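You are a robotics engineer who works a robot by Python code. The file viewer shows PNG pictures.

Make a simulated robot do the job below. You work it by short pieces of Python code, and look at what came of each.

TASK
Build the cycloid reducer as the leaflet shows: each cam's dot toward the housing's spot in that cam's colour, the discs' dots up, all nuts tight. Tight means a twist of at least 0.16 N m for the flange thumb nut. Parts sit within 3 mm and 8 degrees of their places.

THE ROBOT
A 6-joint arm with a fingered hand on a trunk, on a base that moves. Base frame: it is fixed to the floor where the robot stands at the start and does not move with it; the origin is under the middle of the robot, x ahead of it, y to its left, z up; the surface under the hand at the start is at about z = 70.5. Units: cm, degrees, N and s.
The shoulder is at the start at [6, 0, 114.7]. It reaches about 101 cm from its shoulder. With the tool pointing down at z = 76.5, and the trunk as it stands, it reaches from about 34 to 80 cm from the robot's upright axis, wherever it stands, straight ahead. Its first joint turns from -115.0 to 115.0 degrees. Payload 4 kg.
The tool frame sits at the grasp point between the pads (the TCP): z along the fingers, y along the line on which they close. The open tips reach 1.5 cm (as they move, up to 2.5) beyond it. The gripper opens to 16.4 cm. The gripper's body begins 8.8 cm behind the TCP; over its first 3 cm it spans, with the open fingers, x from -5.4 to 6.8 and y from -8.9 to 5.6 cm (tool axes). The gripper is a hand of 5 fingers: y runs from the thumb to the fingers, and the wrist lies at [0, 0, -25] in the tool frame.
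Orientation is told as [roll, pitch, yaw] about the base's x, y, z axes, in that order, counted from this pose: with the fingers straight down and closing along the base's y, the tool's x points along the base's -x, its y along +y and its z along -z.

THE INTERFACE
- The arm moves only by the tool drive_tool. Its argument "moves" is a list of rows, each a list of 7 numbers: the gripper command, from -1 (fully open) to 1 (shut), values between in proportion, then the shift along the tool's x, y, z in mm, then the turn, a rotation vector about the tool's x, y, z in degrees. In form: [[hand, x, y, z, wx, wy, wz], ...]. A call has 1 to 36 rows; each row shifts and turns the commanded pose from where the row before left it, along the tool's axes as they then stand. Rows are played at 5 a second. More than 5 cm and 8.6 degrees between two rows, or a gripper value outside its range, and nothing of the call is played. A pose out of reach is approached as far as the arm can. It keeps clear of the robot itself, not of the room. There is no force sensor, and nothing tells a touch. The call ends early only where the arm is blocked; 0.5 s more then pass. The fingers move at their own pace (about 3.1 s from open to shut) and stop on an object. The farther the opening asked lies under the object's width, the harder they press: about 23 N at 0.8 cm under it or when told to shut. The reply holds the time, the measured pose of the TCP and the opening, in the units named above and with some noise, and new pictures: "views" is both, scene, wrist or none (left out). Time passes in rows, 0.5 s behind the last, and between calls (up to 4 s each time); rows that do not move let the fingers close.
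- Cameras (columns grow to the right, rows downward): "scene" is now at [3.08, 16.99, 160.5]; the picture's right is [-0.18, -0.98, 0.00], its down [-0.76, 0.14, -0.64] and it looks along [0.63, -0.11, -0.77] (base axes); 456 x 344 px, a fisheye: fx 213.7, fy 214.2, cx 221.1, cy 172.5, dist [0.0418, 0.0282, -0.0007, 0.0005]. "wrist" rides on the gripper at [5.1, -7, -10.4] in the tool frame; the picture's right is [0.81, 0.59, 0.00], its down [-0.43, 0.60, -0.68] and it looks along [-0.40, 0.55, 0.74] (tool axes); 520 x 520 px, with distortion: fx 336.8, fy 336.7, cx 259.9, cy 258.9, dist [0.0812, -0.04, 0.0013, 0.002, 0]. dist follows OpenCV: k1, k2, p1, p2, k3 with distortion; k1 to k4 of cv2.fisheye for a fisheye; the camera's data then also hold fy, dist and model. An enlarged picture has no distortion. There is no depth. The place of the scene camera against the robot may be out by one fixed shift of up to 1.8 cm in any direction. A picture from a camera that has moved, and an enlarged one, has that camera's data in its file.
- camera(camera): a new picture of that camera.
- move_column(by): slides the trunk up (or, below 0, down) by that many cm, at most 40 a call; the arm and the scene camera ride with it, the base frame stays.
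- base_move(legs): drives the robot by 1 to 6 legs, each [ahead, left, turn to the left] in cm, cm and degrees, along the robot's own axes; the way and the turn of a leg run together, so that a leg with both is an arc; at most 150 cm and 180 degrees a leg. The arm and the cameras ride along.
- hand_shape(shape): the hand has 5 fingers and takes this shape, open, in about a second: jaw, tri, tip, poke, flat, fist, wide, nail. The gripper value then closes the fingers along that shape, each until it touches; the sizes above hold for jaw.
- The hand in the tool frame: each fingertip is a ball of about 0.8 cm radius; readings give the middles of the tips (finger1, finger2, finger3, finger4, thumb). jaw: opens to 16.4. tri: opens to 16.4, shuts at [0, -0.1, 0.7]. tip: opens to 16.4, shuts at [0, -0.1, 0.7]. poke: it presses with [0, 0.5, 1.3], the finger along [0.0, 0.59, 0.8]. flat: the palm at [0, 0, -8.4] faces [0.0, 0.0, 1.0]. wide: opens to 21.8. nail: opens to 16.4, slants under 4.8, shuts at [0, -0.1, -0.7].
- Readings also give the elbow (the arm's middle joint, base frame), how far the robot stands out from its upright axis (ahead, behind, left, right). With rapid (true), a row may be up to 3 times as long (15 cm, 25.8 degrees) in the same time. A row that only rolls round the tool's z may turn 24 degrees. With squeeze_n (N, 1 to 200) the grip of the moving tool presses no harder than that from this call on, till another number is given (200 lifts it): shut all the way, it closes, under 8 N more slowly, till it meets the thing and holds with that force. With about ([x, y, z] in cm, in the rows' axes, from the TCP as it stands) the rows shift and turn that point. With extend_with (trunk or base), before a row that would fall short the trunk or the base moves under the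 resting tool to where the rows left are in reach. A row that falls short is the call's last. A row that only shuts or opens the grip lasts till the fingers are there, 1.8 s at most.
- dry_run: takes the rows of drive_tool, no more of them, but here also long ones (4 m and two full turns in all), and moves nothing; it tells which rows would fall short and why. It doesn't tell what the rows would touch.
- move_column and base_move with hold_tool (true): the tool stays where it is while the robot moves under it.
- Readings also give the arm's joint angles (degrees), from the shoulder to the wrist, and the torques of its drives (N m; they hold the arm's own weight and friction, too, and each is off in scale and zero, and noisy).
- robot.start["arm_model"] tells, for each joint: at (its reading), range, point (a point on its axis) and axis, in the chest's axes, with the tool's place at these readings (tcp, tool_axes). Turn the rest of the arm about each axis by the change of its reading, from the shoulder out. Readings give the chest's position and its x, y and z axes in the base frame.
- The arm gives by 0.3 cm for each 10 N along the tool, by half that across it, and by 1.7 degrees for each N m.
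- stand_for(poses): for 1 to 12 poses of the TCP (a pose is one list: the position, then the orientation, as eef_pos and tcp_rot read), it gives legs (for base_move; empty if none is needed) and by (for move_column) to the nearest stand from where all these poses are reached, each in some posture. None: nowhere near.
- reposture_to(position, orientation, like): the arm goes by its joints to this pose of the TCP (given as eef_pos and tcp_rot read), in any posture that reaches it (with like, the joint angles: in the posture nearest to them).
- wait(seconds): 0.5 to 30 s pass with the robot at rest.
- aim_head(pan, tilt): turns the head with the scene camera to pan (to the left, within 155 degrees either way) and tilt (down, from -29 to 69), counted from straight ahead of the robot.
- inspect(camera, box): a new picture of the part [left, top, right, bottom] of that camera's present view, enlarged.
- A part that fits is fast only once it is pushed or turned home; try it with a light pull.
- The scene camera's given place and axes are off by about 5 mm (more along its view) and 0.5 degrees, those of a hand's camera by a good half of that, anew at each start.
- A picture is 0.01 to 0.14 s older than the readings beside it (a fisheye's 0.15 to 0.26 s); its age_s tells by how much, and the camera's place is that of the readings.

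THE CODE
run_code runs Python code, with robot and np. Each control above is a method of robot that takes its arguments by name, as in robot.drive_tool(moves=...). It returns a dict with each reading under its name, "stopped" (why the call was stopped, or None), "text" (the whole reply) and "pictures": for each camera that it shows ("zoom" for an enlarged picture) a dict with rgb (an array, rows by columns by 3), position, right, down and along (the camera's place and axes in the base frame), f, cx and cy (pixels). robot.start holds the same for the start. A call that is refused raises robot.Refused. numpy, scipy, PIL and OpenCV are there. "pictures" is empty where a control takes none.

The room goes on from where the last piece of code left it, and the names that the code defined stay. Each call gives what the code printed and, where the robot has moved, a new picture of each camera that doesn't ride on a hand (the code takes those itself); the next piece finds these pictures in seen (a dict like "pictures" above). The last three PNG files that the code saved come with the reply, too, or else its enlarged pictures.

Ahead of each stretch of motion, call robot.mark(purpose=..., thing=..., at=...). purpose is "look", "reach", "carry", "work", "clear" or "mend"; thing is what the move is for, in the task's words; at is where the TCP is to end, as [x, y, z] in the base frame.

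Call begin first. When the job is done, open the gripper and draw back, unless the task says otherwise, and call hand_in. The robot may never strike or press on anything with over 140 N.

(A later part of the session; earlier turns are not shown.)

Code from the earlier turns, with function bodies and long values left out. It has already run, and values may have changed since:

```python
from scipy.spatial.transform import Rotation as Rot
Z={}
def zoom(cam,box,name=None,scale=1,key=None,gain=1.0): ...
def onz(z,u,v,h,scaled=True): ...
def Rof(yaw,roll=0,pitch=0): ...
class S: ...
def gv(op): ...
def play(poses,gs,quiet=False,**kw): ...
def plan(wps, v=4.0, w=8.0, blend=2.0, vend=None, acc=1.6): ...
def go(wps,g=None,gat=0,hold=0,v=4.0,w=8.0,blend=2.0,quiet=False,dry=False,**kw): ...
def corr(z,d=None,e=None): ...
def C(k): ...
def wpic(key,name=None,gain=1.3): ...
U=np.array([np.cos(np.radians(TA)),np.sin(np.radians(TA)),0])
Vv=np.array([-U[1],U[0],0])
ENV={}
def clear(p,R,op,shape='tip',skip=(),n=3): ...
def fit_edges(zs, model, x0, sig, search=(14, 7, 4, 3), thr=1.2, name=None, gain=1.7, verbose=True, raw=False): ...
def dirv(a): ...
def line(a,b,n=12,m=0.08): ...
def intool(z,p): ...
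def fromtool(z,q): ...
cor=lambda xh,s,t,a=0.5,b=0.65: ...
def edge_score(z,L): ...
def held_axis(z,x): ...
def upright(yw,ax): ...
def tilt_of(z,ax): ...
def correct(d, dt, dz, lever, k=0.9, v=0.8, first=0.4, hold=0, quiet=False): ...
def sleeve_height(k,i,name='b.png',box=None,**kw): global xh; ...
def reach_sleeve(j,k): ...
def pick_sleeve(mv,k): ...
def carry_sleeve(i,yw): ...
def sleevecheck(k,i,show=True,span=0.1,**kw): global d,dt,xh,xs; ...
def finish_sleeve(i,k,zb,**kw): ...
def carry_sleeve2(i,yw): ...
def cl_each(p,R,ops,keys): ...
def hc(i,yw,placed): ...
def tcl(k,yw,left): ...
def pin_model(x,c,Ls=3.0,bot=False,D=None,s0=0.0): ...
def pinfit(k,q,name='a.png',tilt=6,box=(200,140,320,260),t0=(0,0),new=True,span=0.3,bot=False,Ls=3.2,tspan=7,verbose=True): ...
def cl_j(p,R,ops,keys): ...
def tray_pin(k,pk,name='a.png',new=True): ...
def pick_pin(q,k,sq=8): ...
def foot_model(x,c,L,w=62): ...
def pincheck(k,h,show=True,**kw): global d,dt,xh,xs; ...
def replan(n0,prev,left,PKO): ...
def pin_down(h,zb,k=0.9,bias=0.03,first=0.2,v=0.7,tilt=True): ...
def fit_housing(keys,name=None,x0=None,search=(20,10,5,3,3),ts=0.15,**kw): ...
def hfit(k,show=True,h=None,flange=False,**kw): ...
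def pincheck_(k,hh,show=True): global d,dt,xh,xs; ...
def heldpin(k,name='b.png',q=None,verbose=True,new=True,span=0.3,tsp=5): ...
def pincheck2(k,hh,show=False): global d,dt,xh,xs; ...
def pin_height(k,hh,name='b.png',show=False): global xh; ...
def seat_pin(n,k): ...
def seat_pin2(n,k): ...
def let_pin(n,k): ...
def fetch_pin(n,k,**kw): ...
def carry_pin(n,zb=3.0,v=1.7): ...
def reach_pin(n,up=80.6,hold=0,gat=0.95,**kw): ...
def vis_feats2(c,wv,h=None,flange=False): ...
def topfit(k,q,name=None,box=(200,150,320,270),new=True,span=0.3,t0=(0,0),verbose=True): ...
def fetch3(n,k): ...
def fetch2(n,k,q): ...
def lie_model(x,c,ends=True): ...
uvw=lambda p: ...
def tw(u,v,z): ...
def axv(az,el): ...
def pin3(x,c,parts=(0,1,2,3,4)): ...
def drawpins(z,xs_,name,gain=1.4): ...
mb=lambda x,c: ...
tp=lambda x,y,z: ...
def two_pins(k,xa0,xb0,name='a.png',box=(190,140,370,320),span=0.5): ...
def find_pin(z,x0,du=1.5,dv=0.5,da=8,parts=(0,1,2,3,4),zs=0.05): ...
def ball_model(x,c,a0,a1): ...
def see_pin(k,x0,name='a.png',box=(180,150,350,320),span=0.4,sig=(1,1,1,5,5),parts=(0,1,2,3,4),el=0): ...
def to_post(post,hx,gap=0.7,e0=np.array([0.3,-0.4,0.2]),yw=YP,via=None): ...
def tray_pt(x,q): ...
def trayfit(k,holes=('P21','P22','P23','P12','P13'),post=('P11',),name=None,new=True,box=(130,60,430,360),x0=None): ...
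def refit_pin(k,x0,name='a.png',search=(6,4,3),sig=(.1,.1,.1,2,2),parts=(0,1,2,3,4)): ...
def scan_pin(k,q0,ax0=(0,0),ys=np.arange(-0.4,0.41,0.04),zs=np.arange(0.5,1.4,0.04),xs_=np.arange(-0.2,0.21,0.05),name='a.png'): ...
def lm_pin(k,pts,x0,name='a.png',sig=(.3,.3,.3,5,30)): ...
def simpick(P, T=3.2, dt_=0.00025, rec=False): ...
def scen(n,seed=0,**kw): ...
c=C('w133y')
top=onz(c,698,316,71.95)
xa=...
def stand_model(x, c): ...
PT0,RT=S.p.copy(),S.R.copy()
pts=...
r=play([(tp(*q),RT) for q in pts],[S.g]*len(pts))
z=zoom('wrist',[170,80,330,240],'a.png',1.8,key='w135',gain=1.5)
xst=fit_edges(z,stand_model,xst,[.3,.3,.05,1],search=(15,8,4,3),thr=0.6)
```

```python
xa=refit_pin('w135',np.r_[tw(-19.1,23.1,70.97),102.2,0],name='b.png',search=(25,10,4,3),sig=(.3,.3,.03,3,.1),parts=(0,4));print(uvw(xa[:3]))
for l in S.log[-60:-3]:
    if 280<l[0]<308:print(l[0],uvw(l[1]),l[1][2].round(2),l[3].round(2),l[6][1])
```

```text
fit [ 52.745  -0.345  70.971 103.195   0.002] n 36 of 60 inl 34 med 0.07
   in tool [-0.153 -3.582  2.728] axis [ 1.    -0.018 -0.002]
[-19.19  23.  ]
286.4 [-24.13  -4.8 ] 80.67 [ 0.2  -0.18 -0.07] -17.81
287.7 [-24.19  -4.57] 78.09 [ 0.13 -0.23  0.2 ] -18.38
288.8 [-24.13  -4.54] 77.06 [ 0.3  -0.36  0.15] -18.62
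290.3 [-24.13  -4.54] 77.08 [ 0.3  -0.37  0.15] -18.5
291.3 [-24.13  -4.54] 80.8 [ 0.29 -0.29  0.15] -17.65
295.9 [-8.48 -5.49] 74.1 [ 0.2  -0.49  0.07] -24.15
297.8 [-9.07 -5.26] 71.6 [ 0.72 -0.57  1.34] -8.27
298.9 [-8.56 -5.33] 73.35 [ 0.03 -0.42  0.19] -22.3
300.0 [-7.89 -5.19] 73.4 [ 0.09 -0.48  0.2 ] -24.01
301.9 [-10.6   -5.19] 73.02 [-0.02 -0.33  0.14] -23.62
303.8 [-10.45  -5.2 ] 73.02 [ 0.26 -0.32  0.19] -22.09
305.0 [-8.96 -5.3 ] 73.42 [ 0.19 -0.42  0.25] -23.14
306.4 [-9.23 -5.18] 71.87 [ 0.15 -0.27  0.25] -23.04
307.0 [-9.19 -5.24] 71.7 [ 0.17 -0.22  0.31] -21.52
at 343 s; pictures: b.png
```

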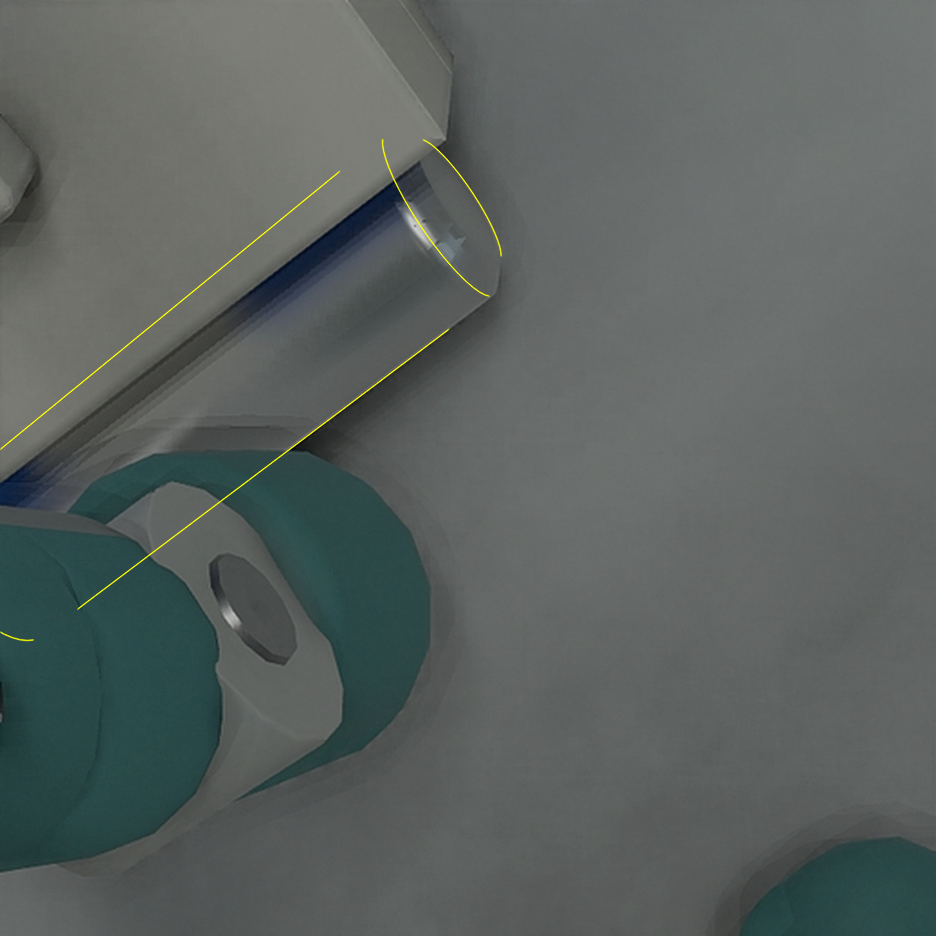

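```python
PT0,RT=S.p.copy(),S.R.copy()
r=go([(tp(-0.1,-0.95,0.1),None,0.6),(tp(-0.1,-0.95,0.55),None,0.4)],blend=0.15);print(r['fingertips'])
def lookA(k,x0,parts=(0,4),box=(170,80,330,240),st=True):
    global xst
    z=zoom('wrist',box,None,1.8,key=k,gain=1.5)
    if st:xst=fit_edges(z,stand_model,xst,[.3,.3,.05,1],search=(15,8,4,3),thr=0.6,verbose=False)
    x=refit_pin(k,x0,name='a.png',search=(25,10,4,3),sig=(.3,.3,.03,3,.1),parts=parts)
    q=intool(z,x[:3]);th=np.array(S.last['fingertips'][4])+[0.02,0.12,0.14]
    print('uv',uvw(x[:3]),'from wall',(uvw(x[:3])[0]-xst[0]).round(2),'thumb-pin',(th-q).round(2));return x
xa=lookA('w136',xa)
```

```text
t 344.4 pos [55.45, 0.25, 73.25] rot [0.0, 0.0, -77.7] open 3.33 err [ 0.38 -0.36  0.5 ] [0.  0.  0.1] stopped None
   j [-18.0, 46.6, 0.0, 117.4, 0.4, 16.0, 5.9] tq [-1.21, -17.82, 0.24, -4.08, 0.03, 0.27, -0.1]
[[11.09, -3.6, -0.85], [1.32, 2.06, 0.66], [-1.39, 2.04, 0.8], [-11.34, -3.74, -0.98], [-0.03, -2.39, 0.6]]
fit [ 52.763  -0.317  70.969 102.13    0.003] n 36 of 60 inl 29 med 0.34
   in tool [-0.032 -2.741  2.149] axis [ 1.    -0.    -0.003]
uv [-19.17  23.02] from wall 0.73 thumb-pin [ 0.02  0.47 -1.41]
at 344 s; pictures: scene, a.png
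```

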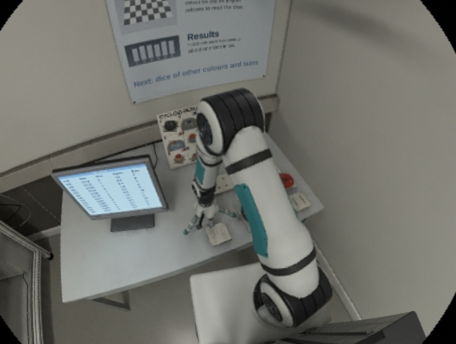

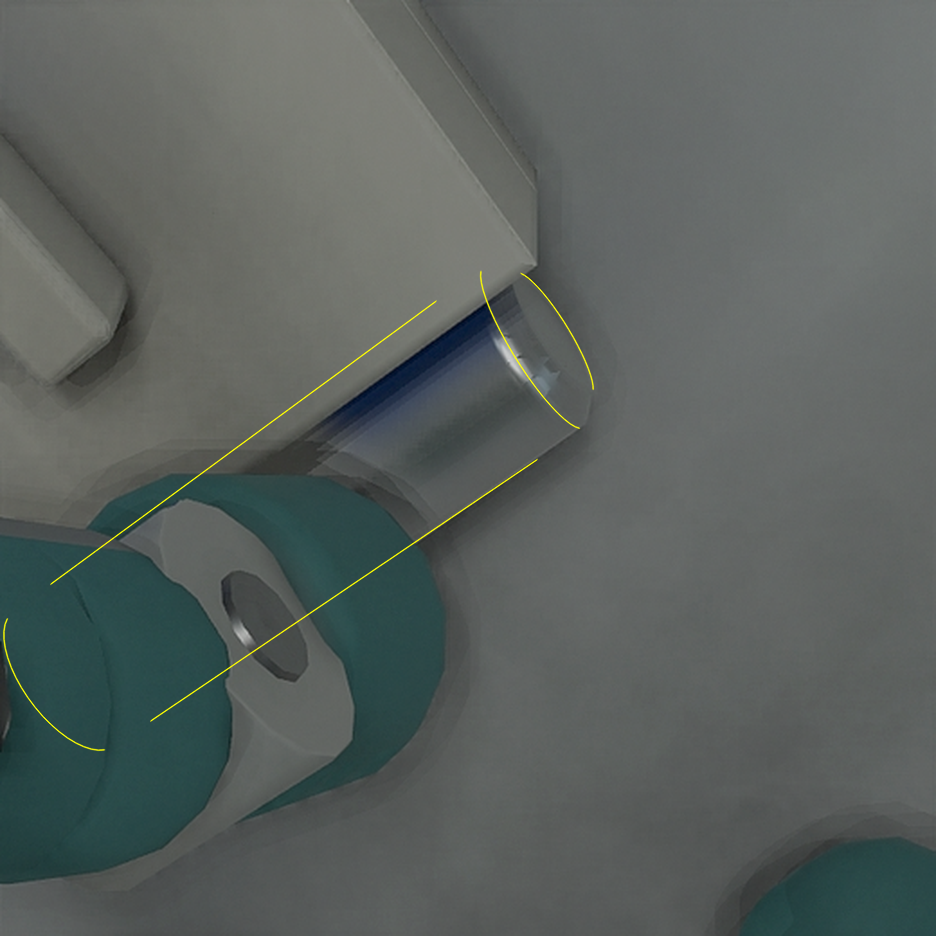

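```python
PT0,RT=S.p.copy(),S.R.copy()
pts=[(0,0.25,0.0),(0,0.55,0.03),(0,0.7,0.05)]
r=play([(tp(*q),RT) for q in pts],[S.g]*len(pts));print(r['fingertips'])
x0=xa.copy();x0[:3]+=0.2*U
xa=lookA('w137',x0)
```

```text
t 345.5 pos [55.89, 0.55, 73.11] rot [0.0, 0.0, -77.7] open 3.36 err [ 0.14 -0.21  0.41] [0.  0.  0.1] stopped None
   j [-18.0, 47.0, 0.0, 116.4, 0.3, 16.6, 5.9] tq [-0.94, -19.8, 0.09, -4.69, 0.06, -0.03, -0.09]
[[11.09, -3.6, -0.85], [1.32, 2.06, 0.66], [-1.39, 2.04, 0.8], [-11.34, -3.74, -0.98], [-0.01, -2.69, 0.71]]
fit [ 52.948  -0.613  70.97  103.683   0.004] n 23 of 60 inl 20 med 0.29
   in tool [-0.374 -3.176  2.121] axis [ 1.    -0.026 -0.002]
uv [-19.05  22.7 ] from wall 0.83 thumb-pin [ 0.38  0.61 -1.27]
at 345 s; pictures: scene, a.png
```

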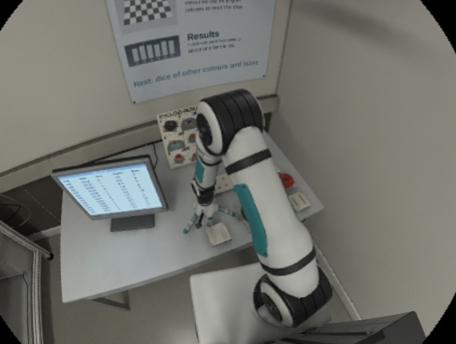

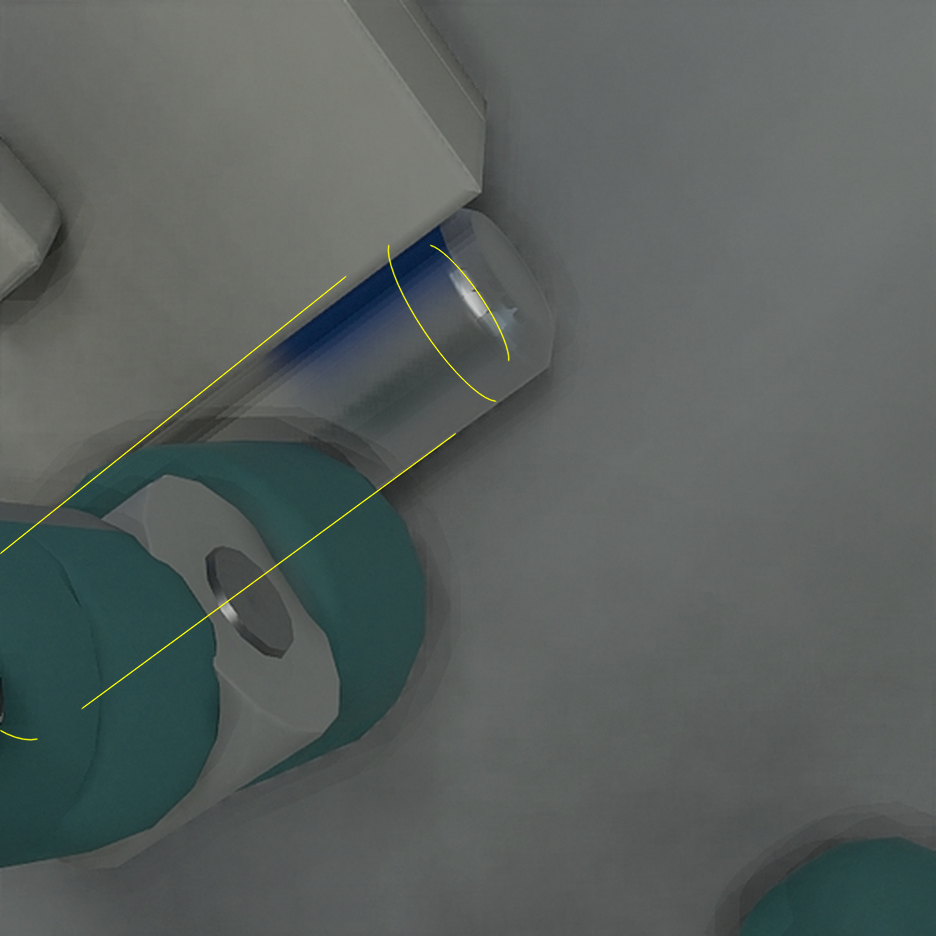

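```python
PT0,RT=S.p.copy(),S.R.copy()
pts=[(0,0.15,0.08),(0,0.33,0.15),(0,0.35,0.15),(0,0.35,-0.2),(0,0.2,-0.45),(0,-0.3,-0.45),(0,-0.55,-0.35),(0,-0.55,-0.05)]
r=play([(tp(*q),RT) for q in pts],[S.g]*len(pts));print(r['fingertips'])
x0=np.r_[tw(-18.9,23.05,70.97),103,0]
xa=lookA('w138',x0)
```

```text
t 347.6 pos [55.46, 0.29, 73.17] rot [0.0, 0.0, -77.7] open 3.41 err [ 0.24 -0.35  0.42] [0.  0.  0.1] stopped None
   j [-18.0, 46.7, 0.0, 117.1, 0.3, 16.0, 5.9] tq [-0.96, -18.11, 0.2, -4.45, 0.03, 0.2, -0.12]
[[11.09, -3.6, -0.85], [1.32, 2.06, 0.66], [-1.39, 2.04, 0.8], [-11.34, -3.74, -0.98], [0.01, -2.38, 0.58]]
fit [ 53.025  -0.433  70.971 109.672  -0.   ] n 30 of 60 inl 20 med 0.67
   in tool [-0.012 -2.577  2.207] axis [ 0.991 -0.131 -0.004]
uv [-18.94  22.86] from wall 0.96 thumb-pin [ 0.04  0.32 -1.49]
at 348 s; pictures: scene, a.png
```

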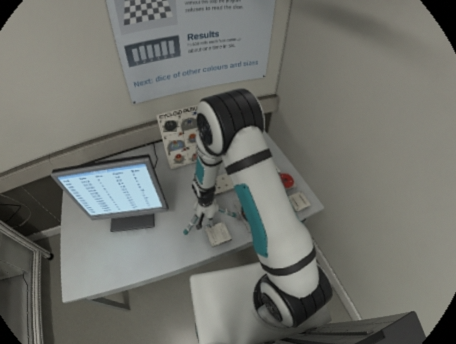

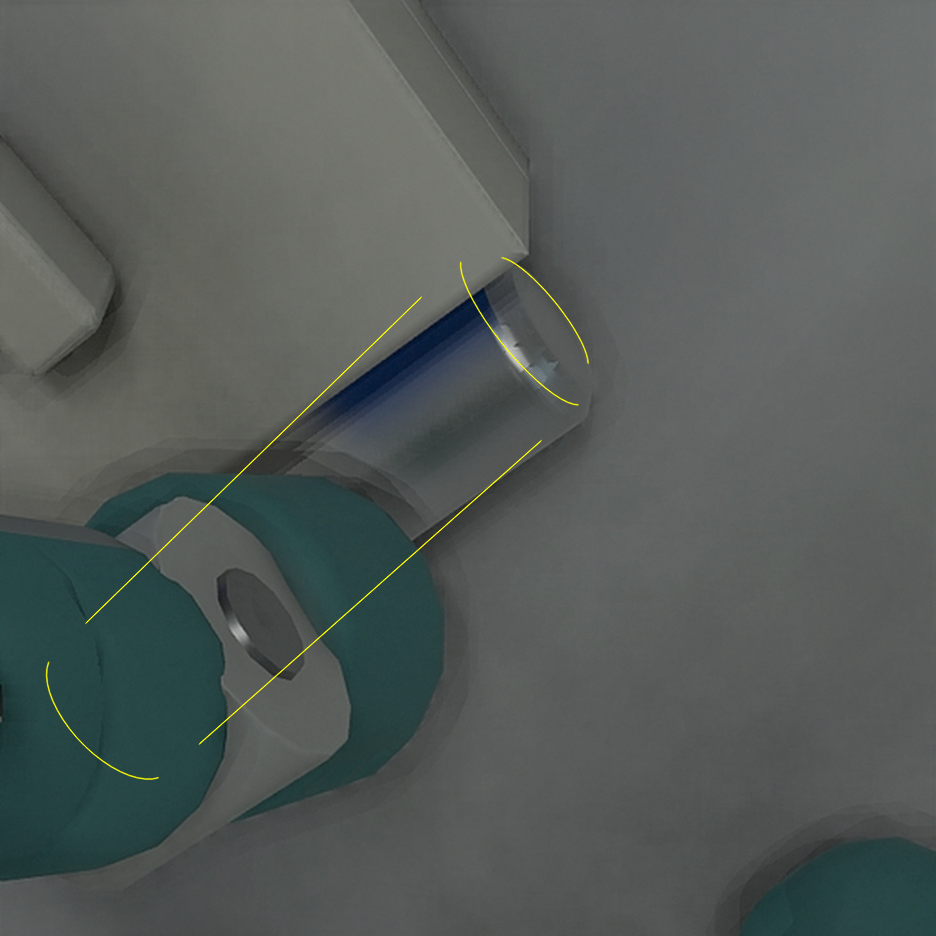

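```python
def pin_gap(k):
    z=Z[k];c=corr(z)
    xs_=fit_edges(z,stand_model,xst,[.3,.3,.05,1],search=(15,8,4,3),thr=0.6,verbose=False);best=(-1,None)
    for du in np.arange(0.5,1.4,0.02):
        for dv in np.arange(-3.0,-2.3,0.03):
            x=np.r_[tw(xs_[0]+du,xs_[1]+dv,xs_[2]-1.0),102.2,0];L=pin3(x,c,(0,4));s=edge_score(z,[L[0][20:],L[1]])
            if s>best[0]:best=(s,x,du,dv)
    x=fit_edges(z,lambda x,c:[pin3(x,c,(0,))[0][20:],pin3(x,c,(4,))[0]],best[1],[.1,.1,.01,3,.1],search=(4,3),thr=0.5,verbose=False)
    print(k,'gap',round(best[2],2),round(best[3],2),'fit',(uvw(x[:3])-xs_[:2]).round(2),x[3].round(1),'corner in tool',intool(z,tw(*xs_[:3])).round(2));return x
for k in ('w134','w135','w136','w137','w138'):x=pin_gap(k)
drawpins(Z['w138'],[x],'a.png')
# side view of the thumb from the scene camera
z=zoom('scene',[190,200,240,250],'b.png',1.8,key='s138',gain=1.3)
```

```text
w134 gap 0.56 -2.73 fit [ 0.57 -2.74] 102.2 corner in tool [ 2.95 -3.51  1.03]
w135 gap 0.6 -2.46 fit [ 0.62 -2.46] 103.2 corner in tool [ 2.53 -4.21  1.7 ]
w136 gap 0.72 -2.7 fit [ 0.74 -2.69] 103.2 corner in tool [ 2.66 -3.47  1.12]
w137 gap 0.8 -2.67 fit [ 0.8  -2.67] 103.1 corner in tool [ 2.66 -4.01  1.1 ]
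w138 gap 0.76 -2.61 fit [ 0.78 -2.61] 102.9 corner in tool [ 2.82 -3.54  1.18]
at 348 s; pictures: a.png, b.png
```

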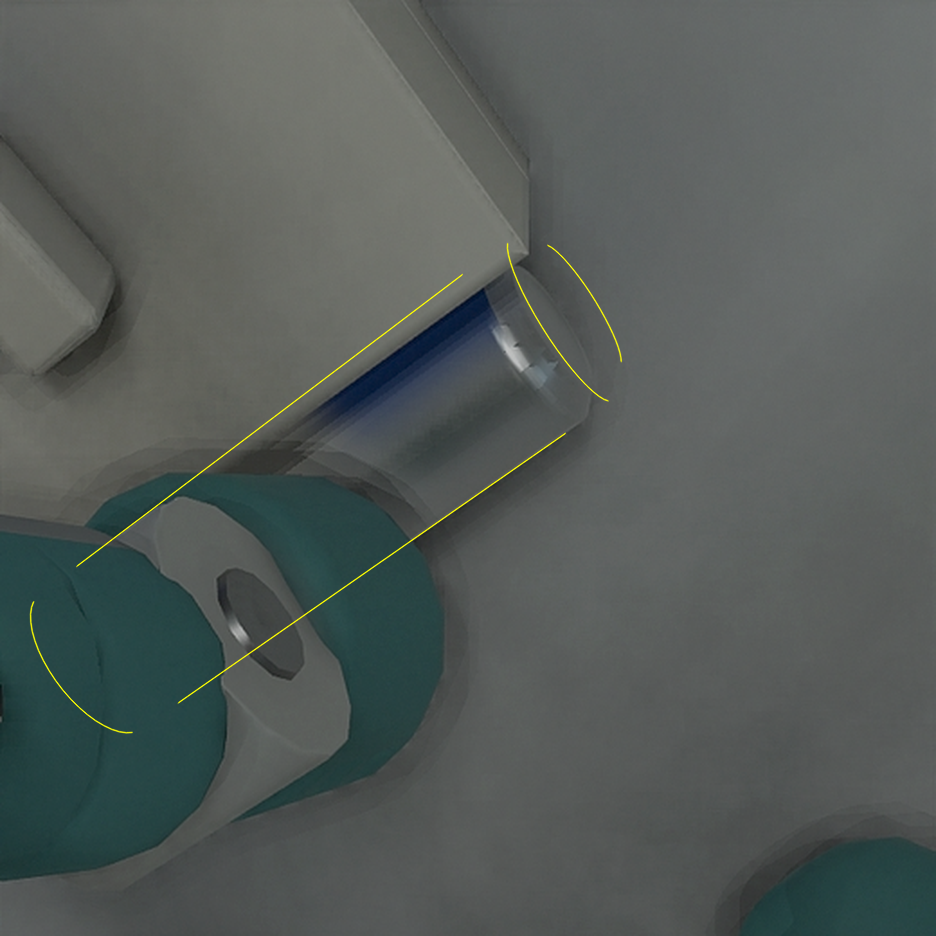

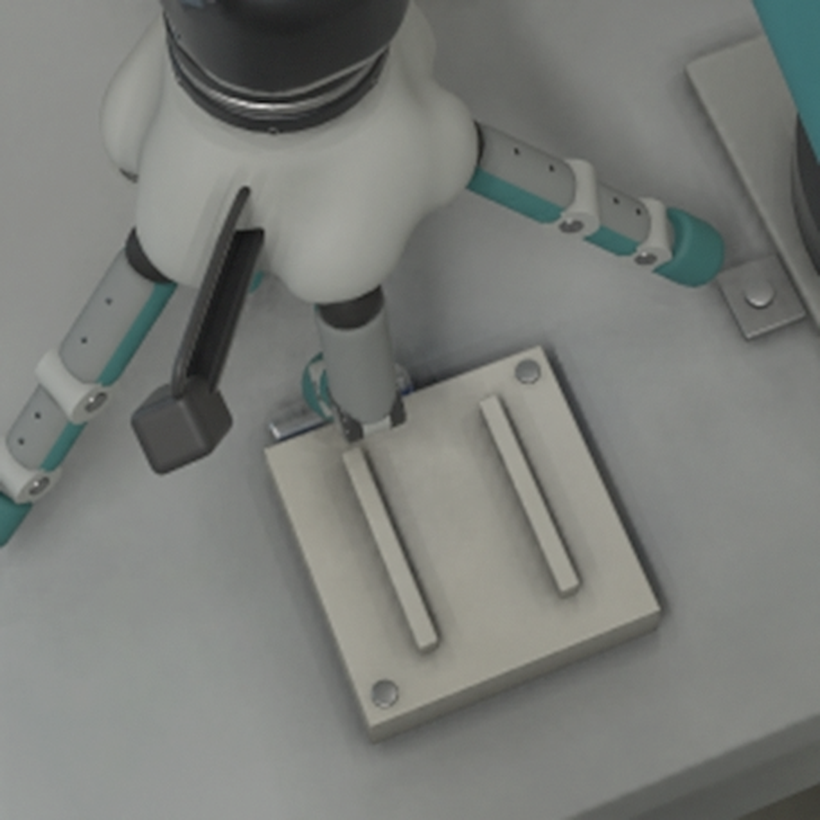

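```python
Rx=lambda a:Rot.from_euler('x',a,degrees=True).as_matrix()
ENV['bstand']=('box',tw(-24.3,21.25,0)[:2],(4.45,4.42),72.0)
ENV['rail1']=('box',tw(-24.3,23.33,0)[:2],(3.15,0.27),72.5);ENV['rail2']=('box',tw(-24.3,19.15,0)[:2],(3.15,0.27),72.5)
Rn=Rof(-77.8)@Rx(25);FM=np.array([0,1.77,0.82]);e0=np.array([0.25,-0.33,0.3])
tg=tw(-19.85+0.85,23.0,70.97+1.42+0.6)-Rn@FM-e0
W=[(S.p+[0,0,1.3],None,1.0),(tg+[0,0,0.5],Rn,1.2),(tg,None,0.6)]
poses,ss=plan(W,4,6,0.5)
print([clear(p+e0,R,2.6,'tip',n=1)[0] for p,R in poses])
r=go(W,g=gv(2.4),gat=0.6,blend=0.5,w=6);print(r['fingertips'])
wpic('w139f','b.png',1.6)
z=zoom('wrist',[190,130,350,290],'a.png',1.8,key='w139',gain=1.5)
```

```text
[(0.83, 'bstand', 'th'), (1.1, 'bstand', 'th'), (1.19, 'rail1', 'th'), (1.13, 'rail1', 'th'), (1.44, 'rail1', 'th'), (0.86, 'bstand', 'f3'), (0.47, 'bstand', 'f3')]
t 349.5 pos [51.5, -0.65, 74.36] rot [-24.7, 0.0, -77.7] open 2.37 err [ 0.04 -0.41  0.18] [ 0.1 -0.3  0.1] stopped None
   j [-17.1, 52.5, 0.0, 104.5, 3.0, 47.6, 2.8] tq [-0.9, -20.67, 0.23, -5.63, -0.02, 0.56, -0.14]
[[11.28, -3.68, -1.08], [1.08, 1.56, 0.61], [-1.19, 1.65, 0.71], [-11.34, -3.74, -0.98], [0.01, -2.02, 0.68]]
at 349 s; pictures: scene, b.png, a.png
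```

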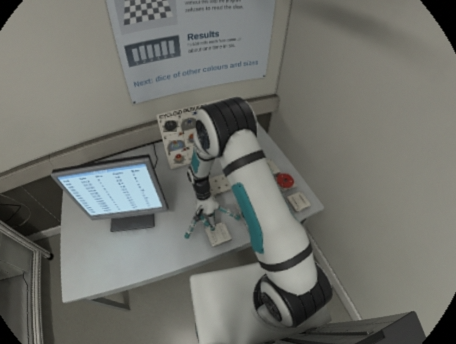

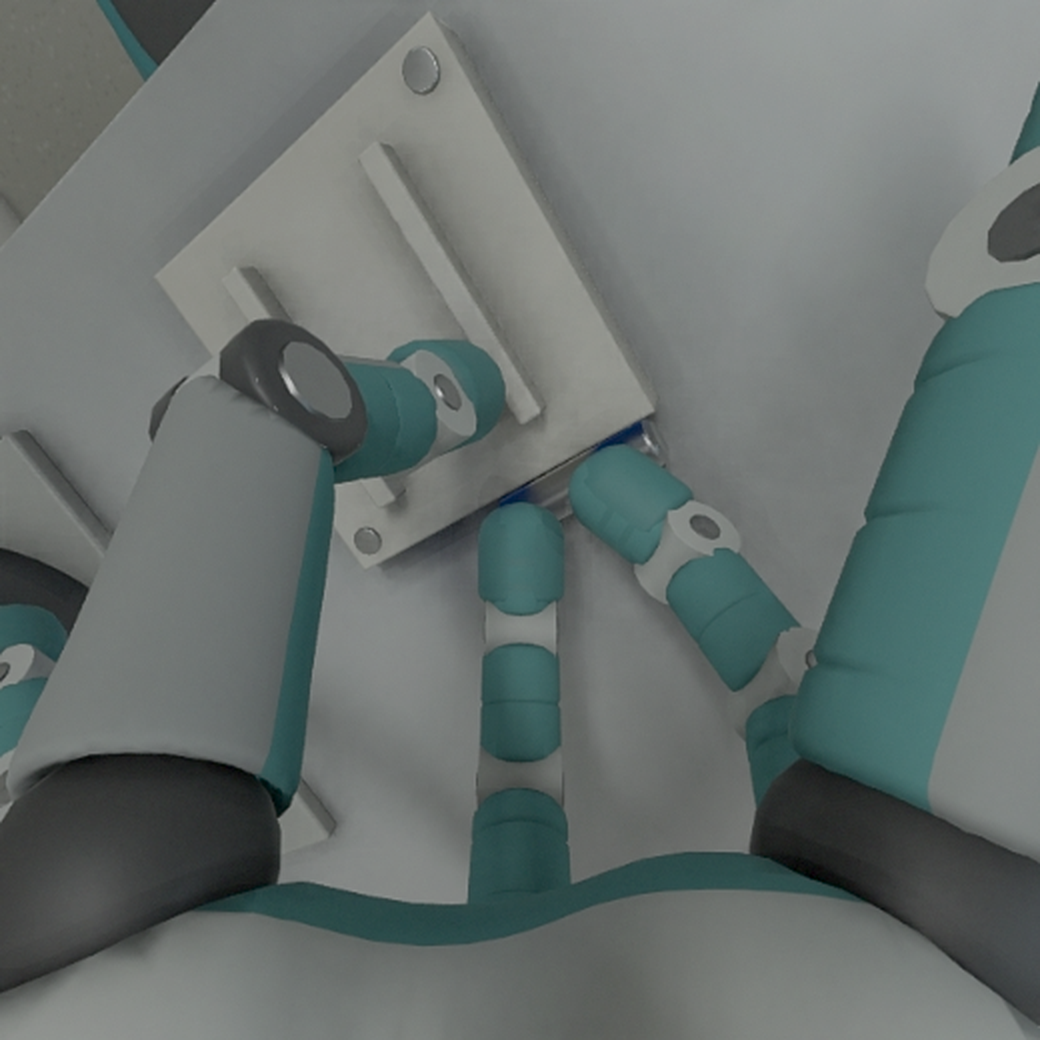

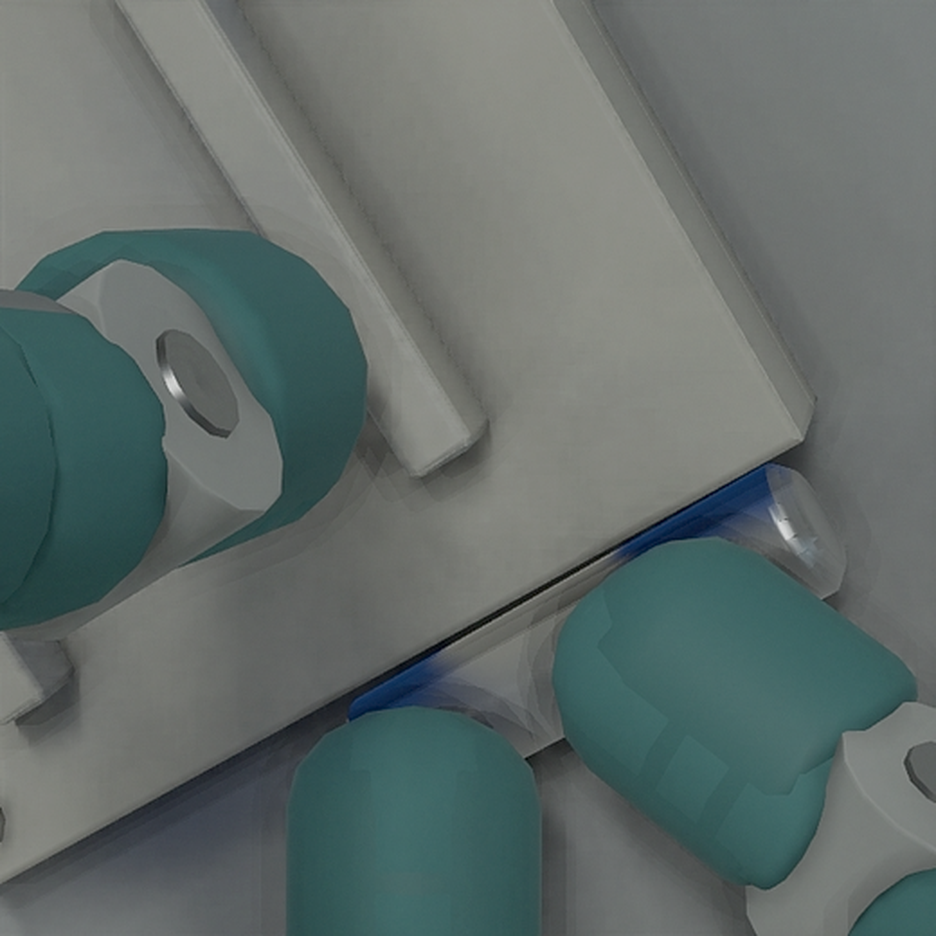

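```python
c=C('w139f')
for nm,(u,v,h) in dict(c1=(654,412,71.97),c2=(431,12,71.97),c3=(155,276,71.97),c4=(366,568,71.97),r1a=(524,423,72.5),r1b=(541,413,72.5),r1c=(358,159,72.5),r1d=(378,141,72.5),r2a=(383,507,72.5),r2b=(394,498,72.5),r2c=(222,280,72.5),r2d=(237,267,72.5)).items():
    print(nm,uvw(onz(c,u,v,h)))
def tipsb(z):
    return [fromtool(z,np.array(t)+[0.02,0.12,0.14]) for t in S.last['fingertips']]
def show_tips(z):
    T=tipsb(z)
    for n,i in (('f2',1),('f3',2),('th',4)):print(n,uvw(T[i]),T[i][2].round(2),end=' | ')
    print()
show_tips(Z['w139'])
xst=fit_edges(Z['w139'],lambda x,c:stand_model(x,c)[:2],xst,[.3,.3,.02,1],search=(15,8,4,3),thr=0.6)
xa=refit_pin('w139',np.r_[tw(-19.08,23.0,70.97),102.5,0],name='a.png',search=(12,6,4,3),sig=(.3,.3,.03,3,.1),parts=(0,1,4));print(uvw(xa[:3]))
```

```text
c1 [-19.96  25.57]
c2 [-28.81  25.62]
c3 [-28.86  16.76]
c4 [-20.05  16.78]
r1a [-21.27  23.05]
r1b [-21.26  23.52]
r1c [-27.6  23. ]
r1d [-27.6   23.56]
r2a [-21.28  18.69]
r2b [-21.33  19.11]
r2c [-27.62  18.62]
r2d [-27.62  19.15]
f2 [-19.08  23.96] 73.09 | f3 [-19.03  21.69] 72.97 | th [-22.35  22.89] 74.54 | 
fit [-19.908  25.593  71.991  12.178] n 45 of 60 inl 42 med 0.14
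fit [ 52.804  -0.426  70.971 103.506  -0.   ] n 55 of 100 inl 48 med 0.37
   in tool [0.061 2.504 2.707] axis [ 1.    -0.02   0.005]
[-19.15  22.91]
at 349 s; pictures: a.png
```

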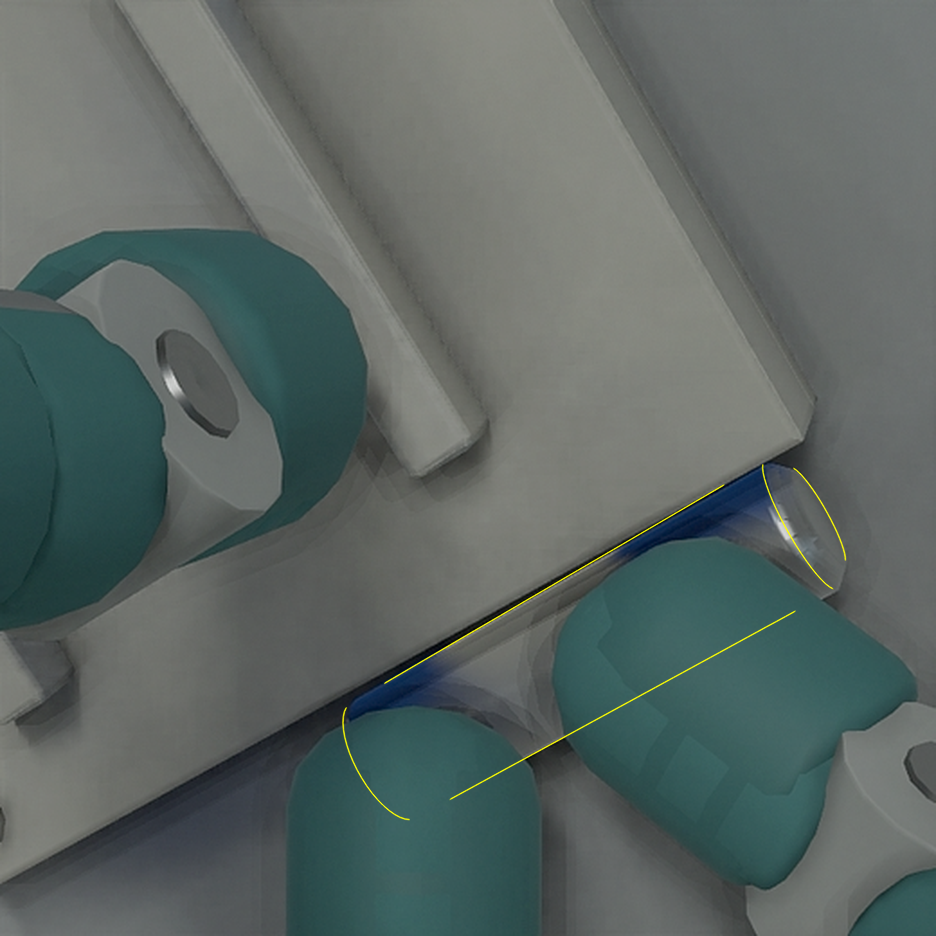

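```python
P0_=S.p.copy();RT=S.R.copy()
def uz(du,dz,dv=0):return P0_+du*U+dv*Vv+[0,0,dz]
r=play([(uz(0,-0.35,0.05),RT),(uz(0,-0.7,0.1),RT),(uz(0,-0.85,0.1),RT)],[S.g]*3);print(r['fingertips'])
def lookB(k,x0,parts=(0,1,4),box=(190,130,350,290),search=(12,6,4,3)):
    global xst
    z=zoom('wrist',box,None,1.8,key=k,gain=1.5);show_tips(z)
    xst=fit_edges(z,lambda x,c:stand_model(x,c)[:2],xst,[.3,.3,.02,1],search=(15,8,4,3),thr=0.6,verbose=False)
    x=refit_pin(k,x0,name='a.png',search=search,sig=(.3,.3,.03,3,.1),parts=parts);print('pin',uvw(x[:3]),'wall',xst[0].round(2));return x
xa=lookB('w140',xa)
```

```text
t 350.5 pos [51.53, -0.48, 73.76] rot [-24.7, -0.1, -77.8] open 2.37 err [ 0.1  -0.34  0.43] [-0.  -0.3  0. ] stopped None
   j [-17.4, 53.7, 0.0, 103.8, 3.2, 47.0, 2.9] tq [-1.56, -19.98, 0.09, -4.51, 0.11, 0.13, -0.09]
[[11.28, -3.68, -1.08], [1.04, 1.51, 0.6], [-1.22, 1.36, 0.61], [-11.34, -3.74, -0.98], [0.01, -2.02, 0.68]]
f2 [-18.98  24.17] 72.29 | f3 [-19.12  21.91] 72.35 | th [-22.22  23.14] 73.71 | 
fit [ 52.772  -0.355  70.975 100.876  -0.002] n 48 of 100 inl 36 med 0.32
   in tool [-0.119  2.014  2.018] axis [ 1.     0.021 -0.014]
pin [-19.17  22.99] wall -19.9
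at 350 s; pictures: scene, a.png
```

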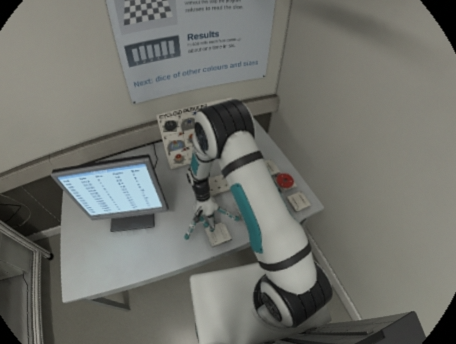

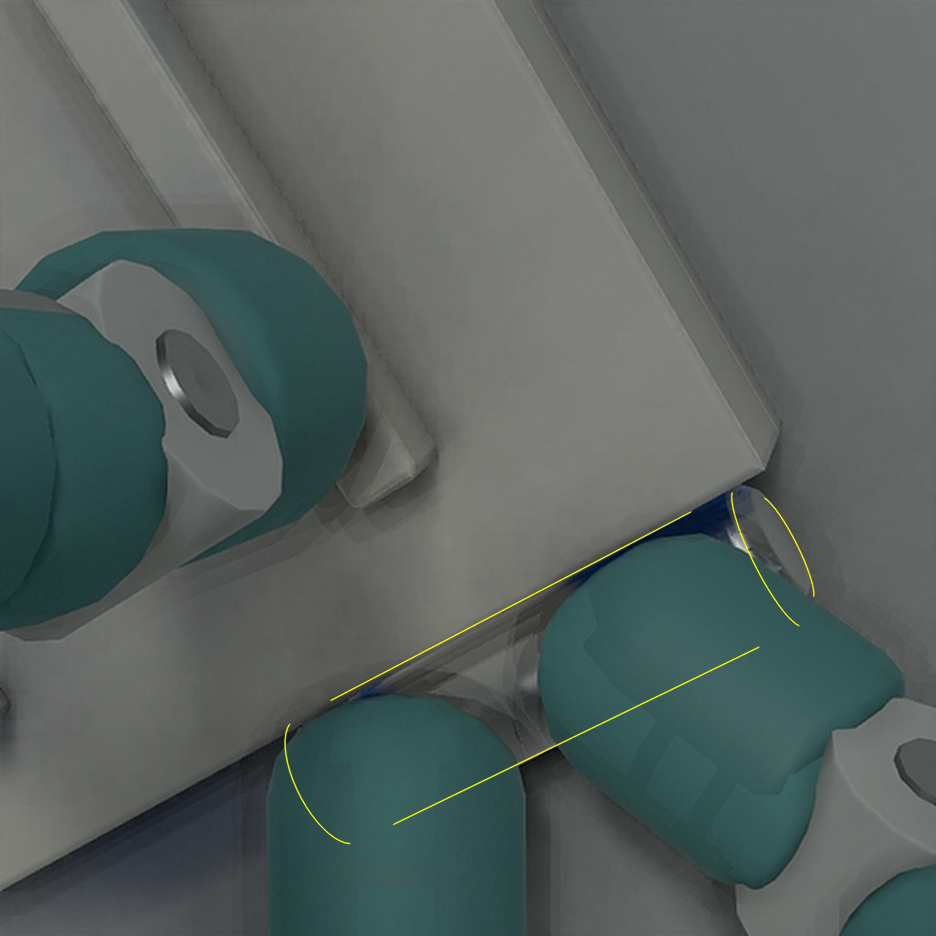

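```python
P0_=S.p.copy()
pts=[(0.25,-0.03),(0.65,-0.06),(1.1,-0.1),(1.6,-0.12),(2.1,-0.1),(2.4,-0.05)]
r=play([(uz(*q),RT) for q in pts],[S.g]*len(pts));print(r['fingertips'])
z=zoom('wrist',[190,130,350,290],'b.png',1.8,key='w141',gain=1.5);show_tips(z)
xa=find_pin(z,np.r_[tw(-18.4,23,70.97),102.2,0],du=1.0,dv=0.4,da=6);drawpins(z,[xa],'a.png')
```

```text
t 352.0 pos [53.94, 0.11, 73.49] rot [-24.8, 0.0, -77.6] open 2.37 err [ 0.16 -0.25  0.21] [ 0.  -0.2  0.2] stopped None
   j [-17.0, 55.7, 0.0, 98.9, 2.9, 49.9, 2.9] tq [-1.56, -22.07, -0.01, -5.15, 0.0, 0.7, -0.07]
[[11.28, -3.68, -1.08], [1.24, 1.7, 0.65], [-1.22, 1.65, 0.66], [-11.34, -3.74, -0.98], [0.01, -2.02, 0.68]]
f2 [-16.59  24.31] 72.14 | f3 [-16.64  21.85] 72.16 | th [-19.98  23.07] 73.68 | 
fit [ 53.65   -0.127  71.008 103.177   0.001] n 130 of 140 inl 109 med 0.08
   uv [-18.26  23.02] in tool [-0.012  0.777  2.521]
at 352 s; pictures: scene, b.png, a.png
```

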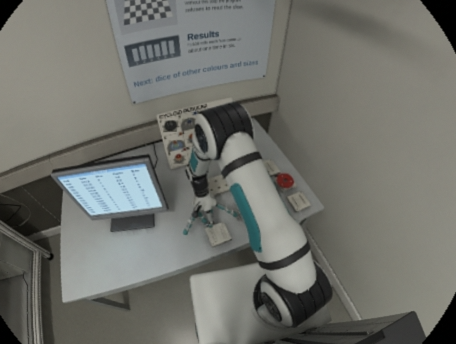

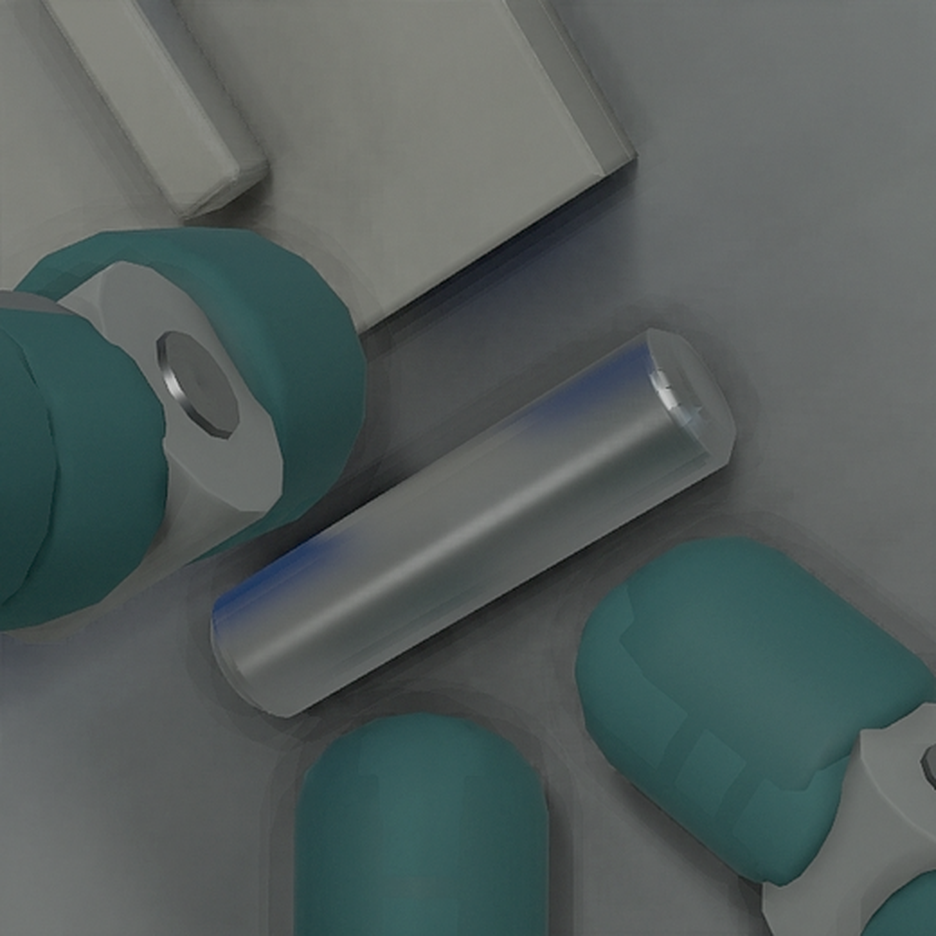

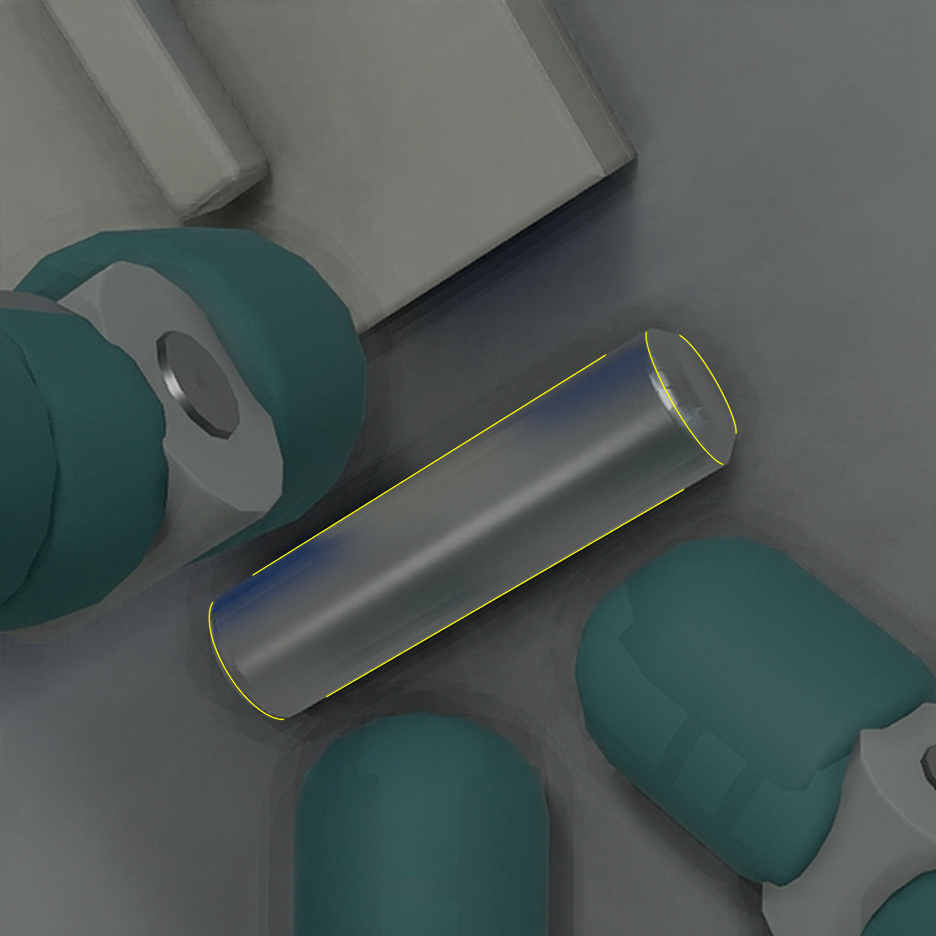

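```python
P0_=S.p.copy()
pts=[(-0.1,0.45),(-0.8,0.65),(-1.7,0.65),(-2.3,0.5),(-2.35,0.1),(-2.3,-0.15),(-2.0,-0.2),(-1.5,-0.17),(-0.95,-0.12),(-0.4,-0.1),(0.15,-0.1),(0.7,-0.13),(1.2,-0.15),(1.5,-0.1)]
r=play([(uz(*q),RT) for q in pts],[S.g]*len(pts));print(r['fingertips'])
z=zoom('wrist',[190,130,350,290],'b.png',1.8,key='w142',gain=1.5);show_tips(z)
xa=find_pin(z,np.r_[tw(-16.0,23,70.97),102.2,0],du=2.0,dv=0.4,da=6);drawpins(z,[xa],'a.png')
```

```text
t 355.2 pos [55.33, 0.31, 73.43] rot [-24.7, -0.1, -77.8] open 2.19 err [ 0.08 -0.37  0.25] [-0.  -0.3  0. ] stopped None
   j [-16.8, 57.0, 0.0, 95.8, 2.7, 51.7, 2.9] tq [-1.06, -21.58, 0.27, -5.92, -0.03, -0.24, -0.11]
[[11.28, -3.68, -1.08], [1.26, 1.5, 0.77], [-1.19, 1.43, 0.72], [-11.34, -3.74, -0.98], [0.01, -2.02, 0.68]]
f2 [-15.34  24.28] 72.03 | f3 [-15.38  21.83] 72.11 | th [-18.5   23.04] 73.59 | 
fit [ 57.138   0.946  70.962 102.633  -0.001] n 33 of 140 inl 25 med 0.16
   uv [-14.63  23.34] in tool [0.335 2.713 1.585]
at 355 s; pictures: scene, b.png, a.png
```

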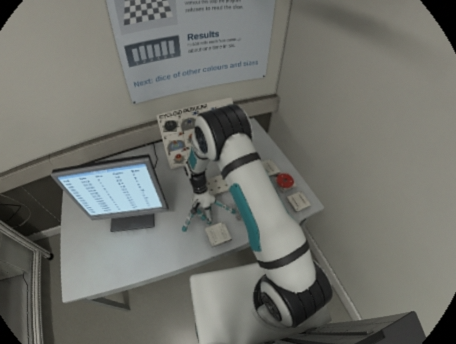

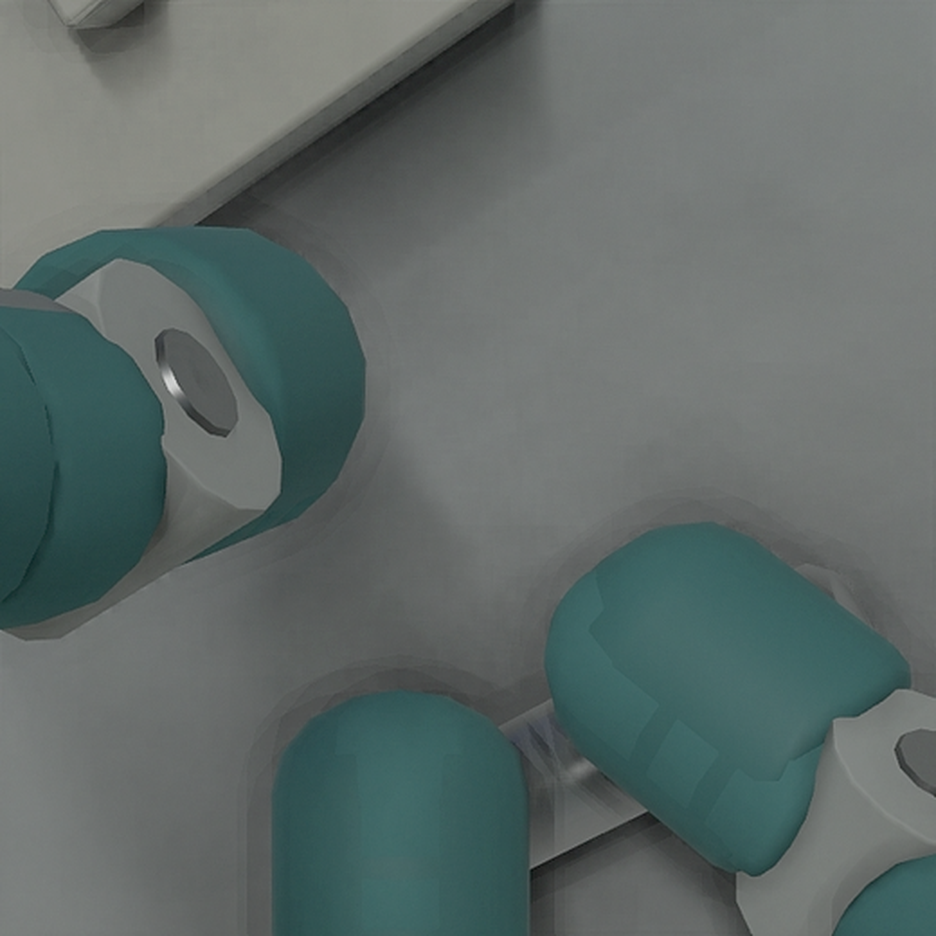

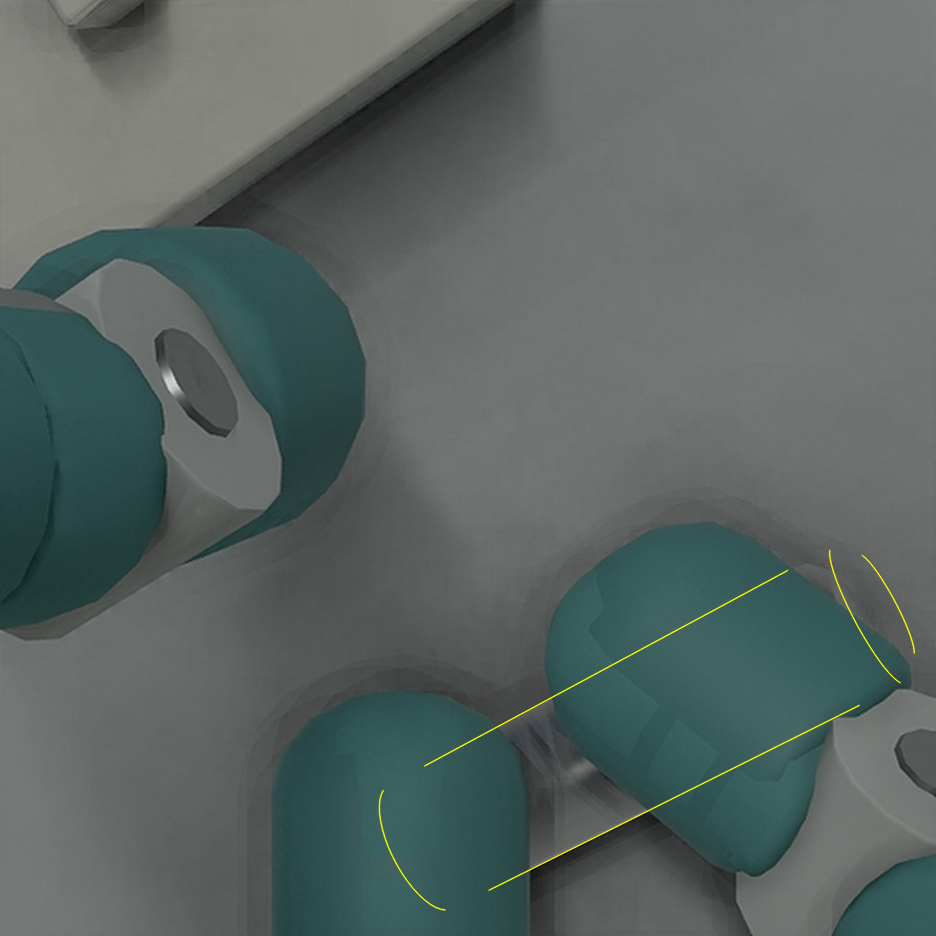

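```python
Rn=Rof(-77.8);e0=np.array([0.25,-0.35,0.25]);tg=tw(-14.63,23.3,70.97+2.85)-e0
W=[(S.p+[0,0,0.8]-0.1*U,None,0.8),(tg+[0,0,0.3],Rn,1.2),(tg,None,0.6)]
r=go(W,g=gv(2.7),gat=1.0,blend=0.4,w=6);print(r['fingertips'])
z=zoom('wrist',[190,130,350,290],None,1.8,key='w143',gain=1.5);show_tips(z)
xa=find_pin(z,np.r_[tw(-14.6,23,70.97),102.2,0],du=1.2,dv=0.4,da=6);drawpins(z,[xa],'a.png')
```

```text
t 357.0 pos [57.13, 0.86, 73.91] rot [0.0, -0.2, -77.7] open 2.71 err [ 0.24 -0.4   0.34] [-0.2 -0.   0.1] stopped None
   j [-18.0, 46.5, 0.0, 114.8, -0.1, 18.4, 6.3] tq [-0.91, -19.33, 0.05, -5.33, 0.05, 0.16, -0.11]
[[11.28, -3.68, -1.08], [1.3, 1.81, 0.72], [-1.27, 1.77, 0.67], [-11.34, -3.74, -0.98], [0.04, -2.28, 0.77]]
f2 [-12.67  24.47] 72.96 | f3 [-12.71  21.9 ] 73.02 | th [-16.76  23.21] 72.91 | 
fit [ 57.383   0.716  70.801 103.023   1.193] n 110 of 140 inl 102 med 0.06
   uv [-14.44  23.06] in tool [-0.084  0.169  3.021]
at 357 s; pictures: scene, a.png
```

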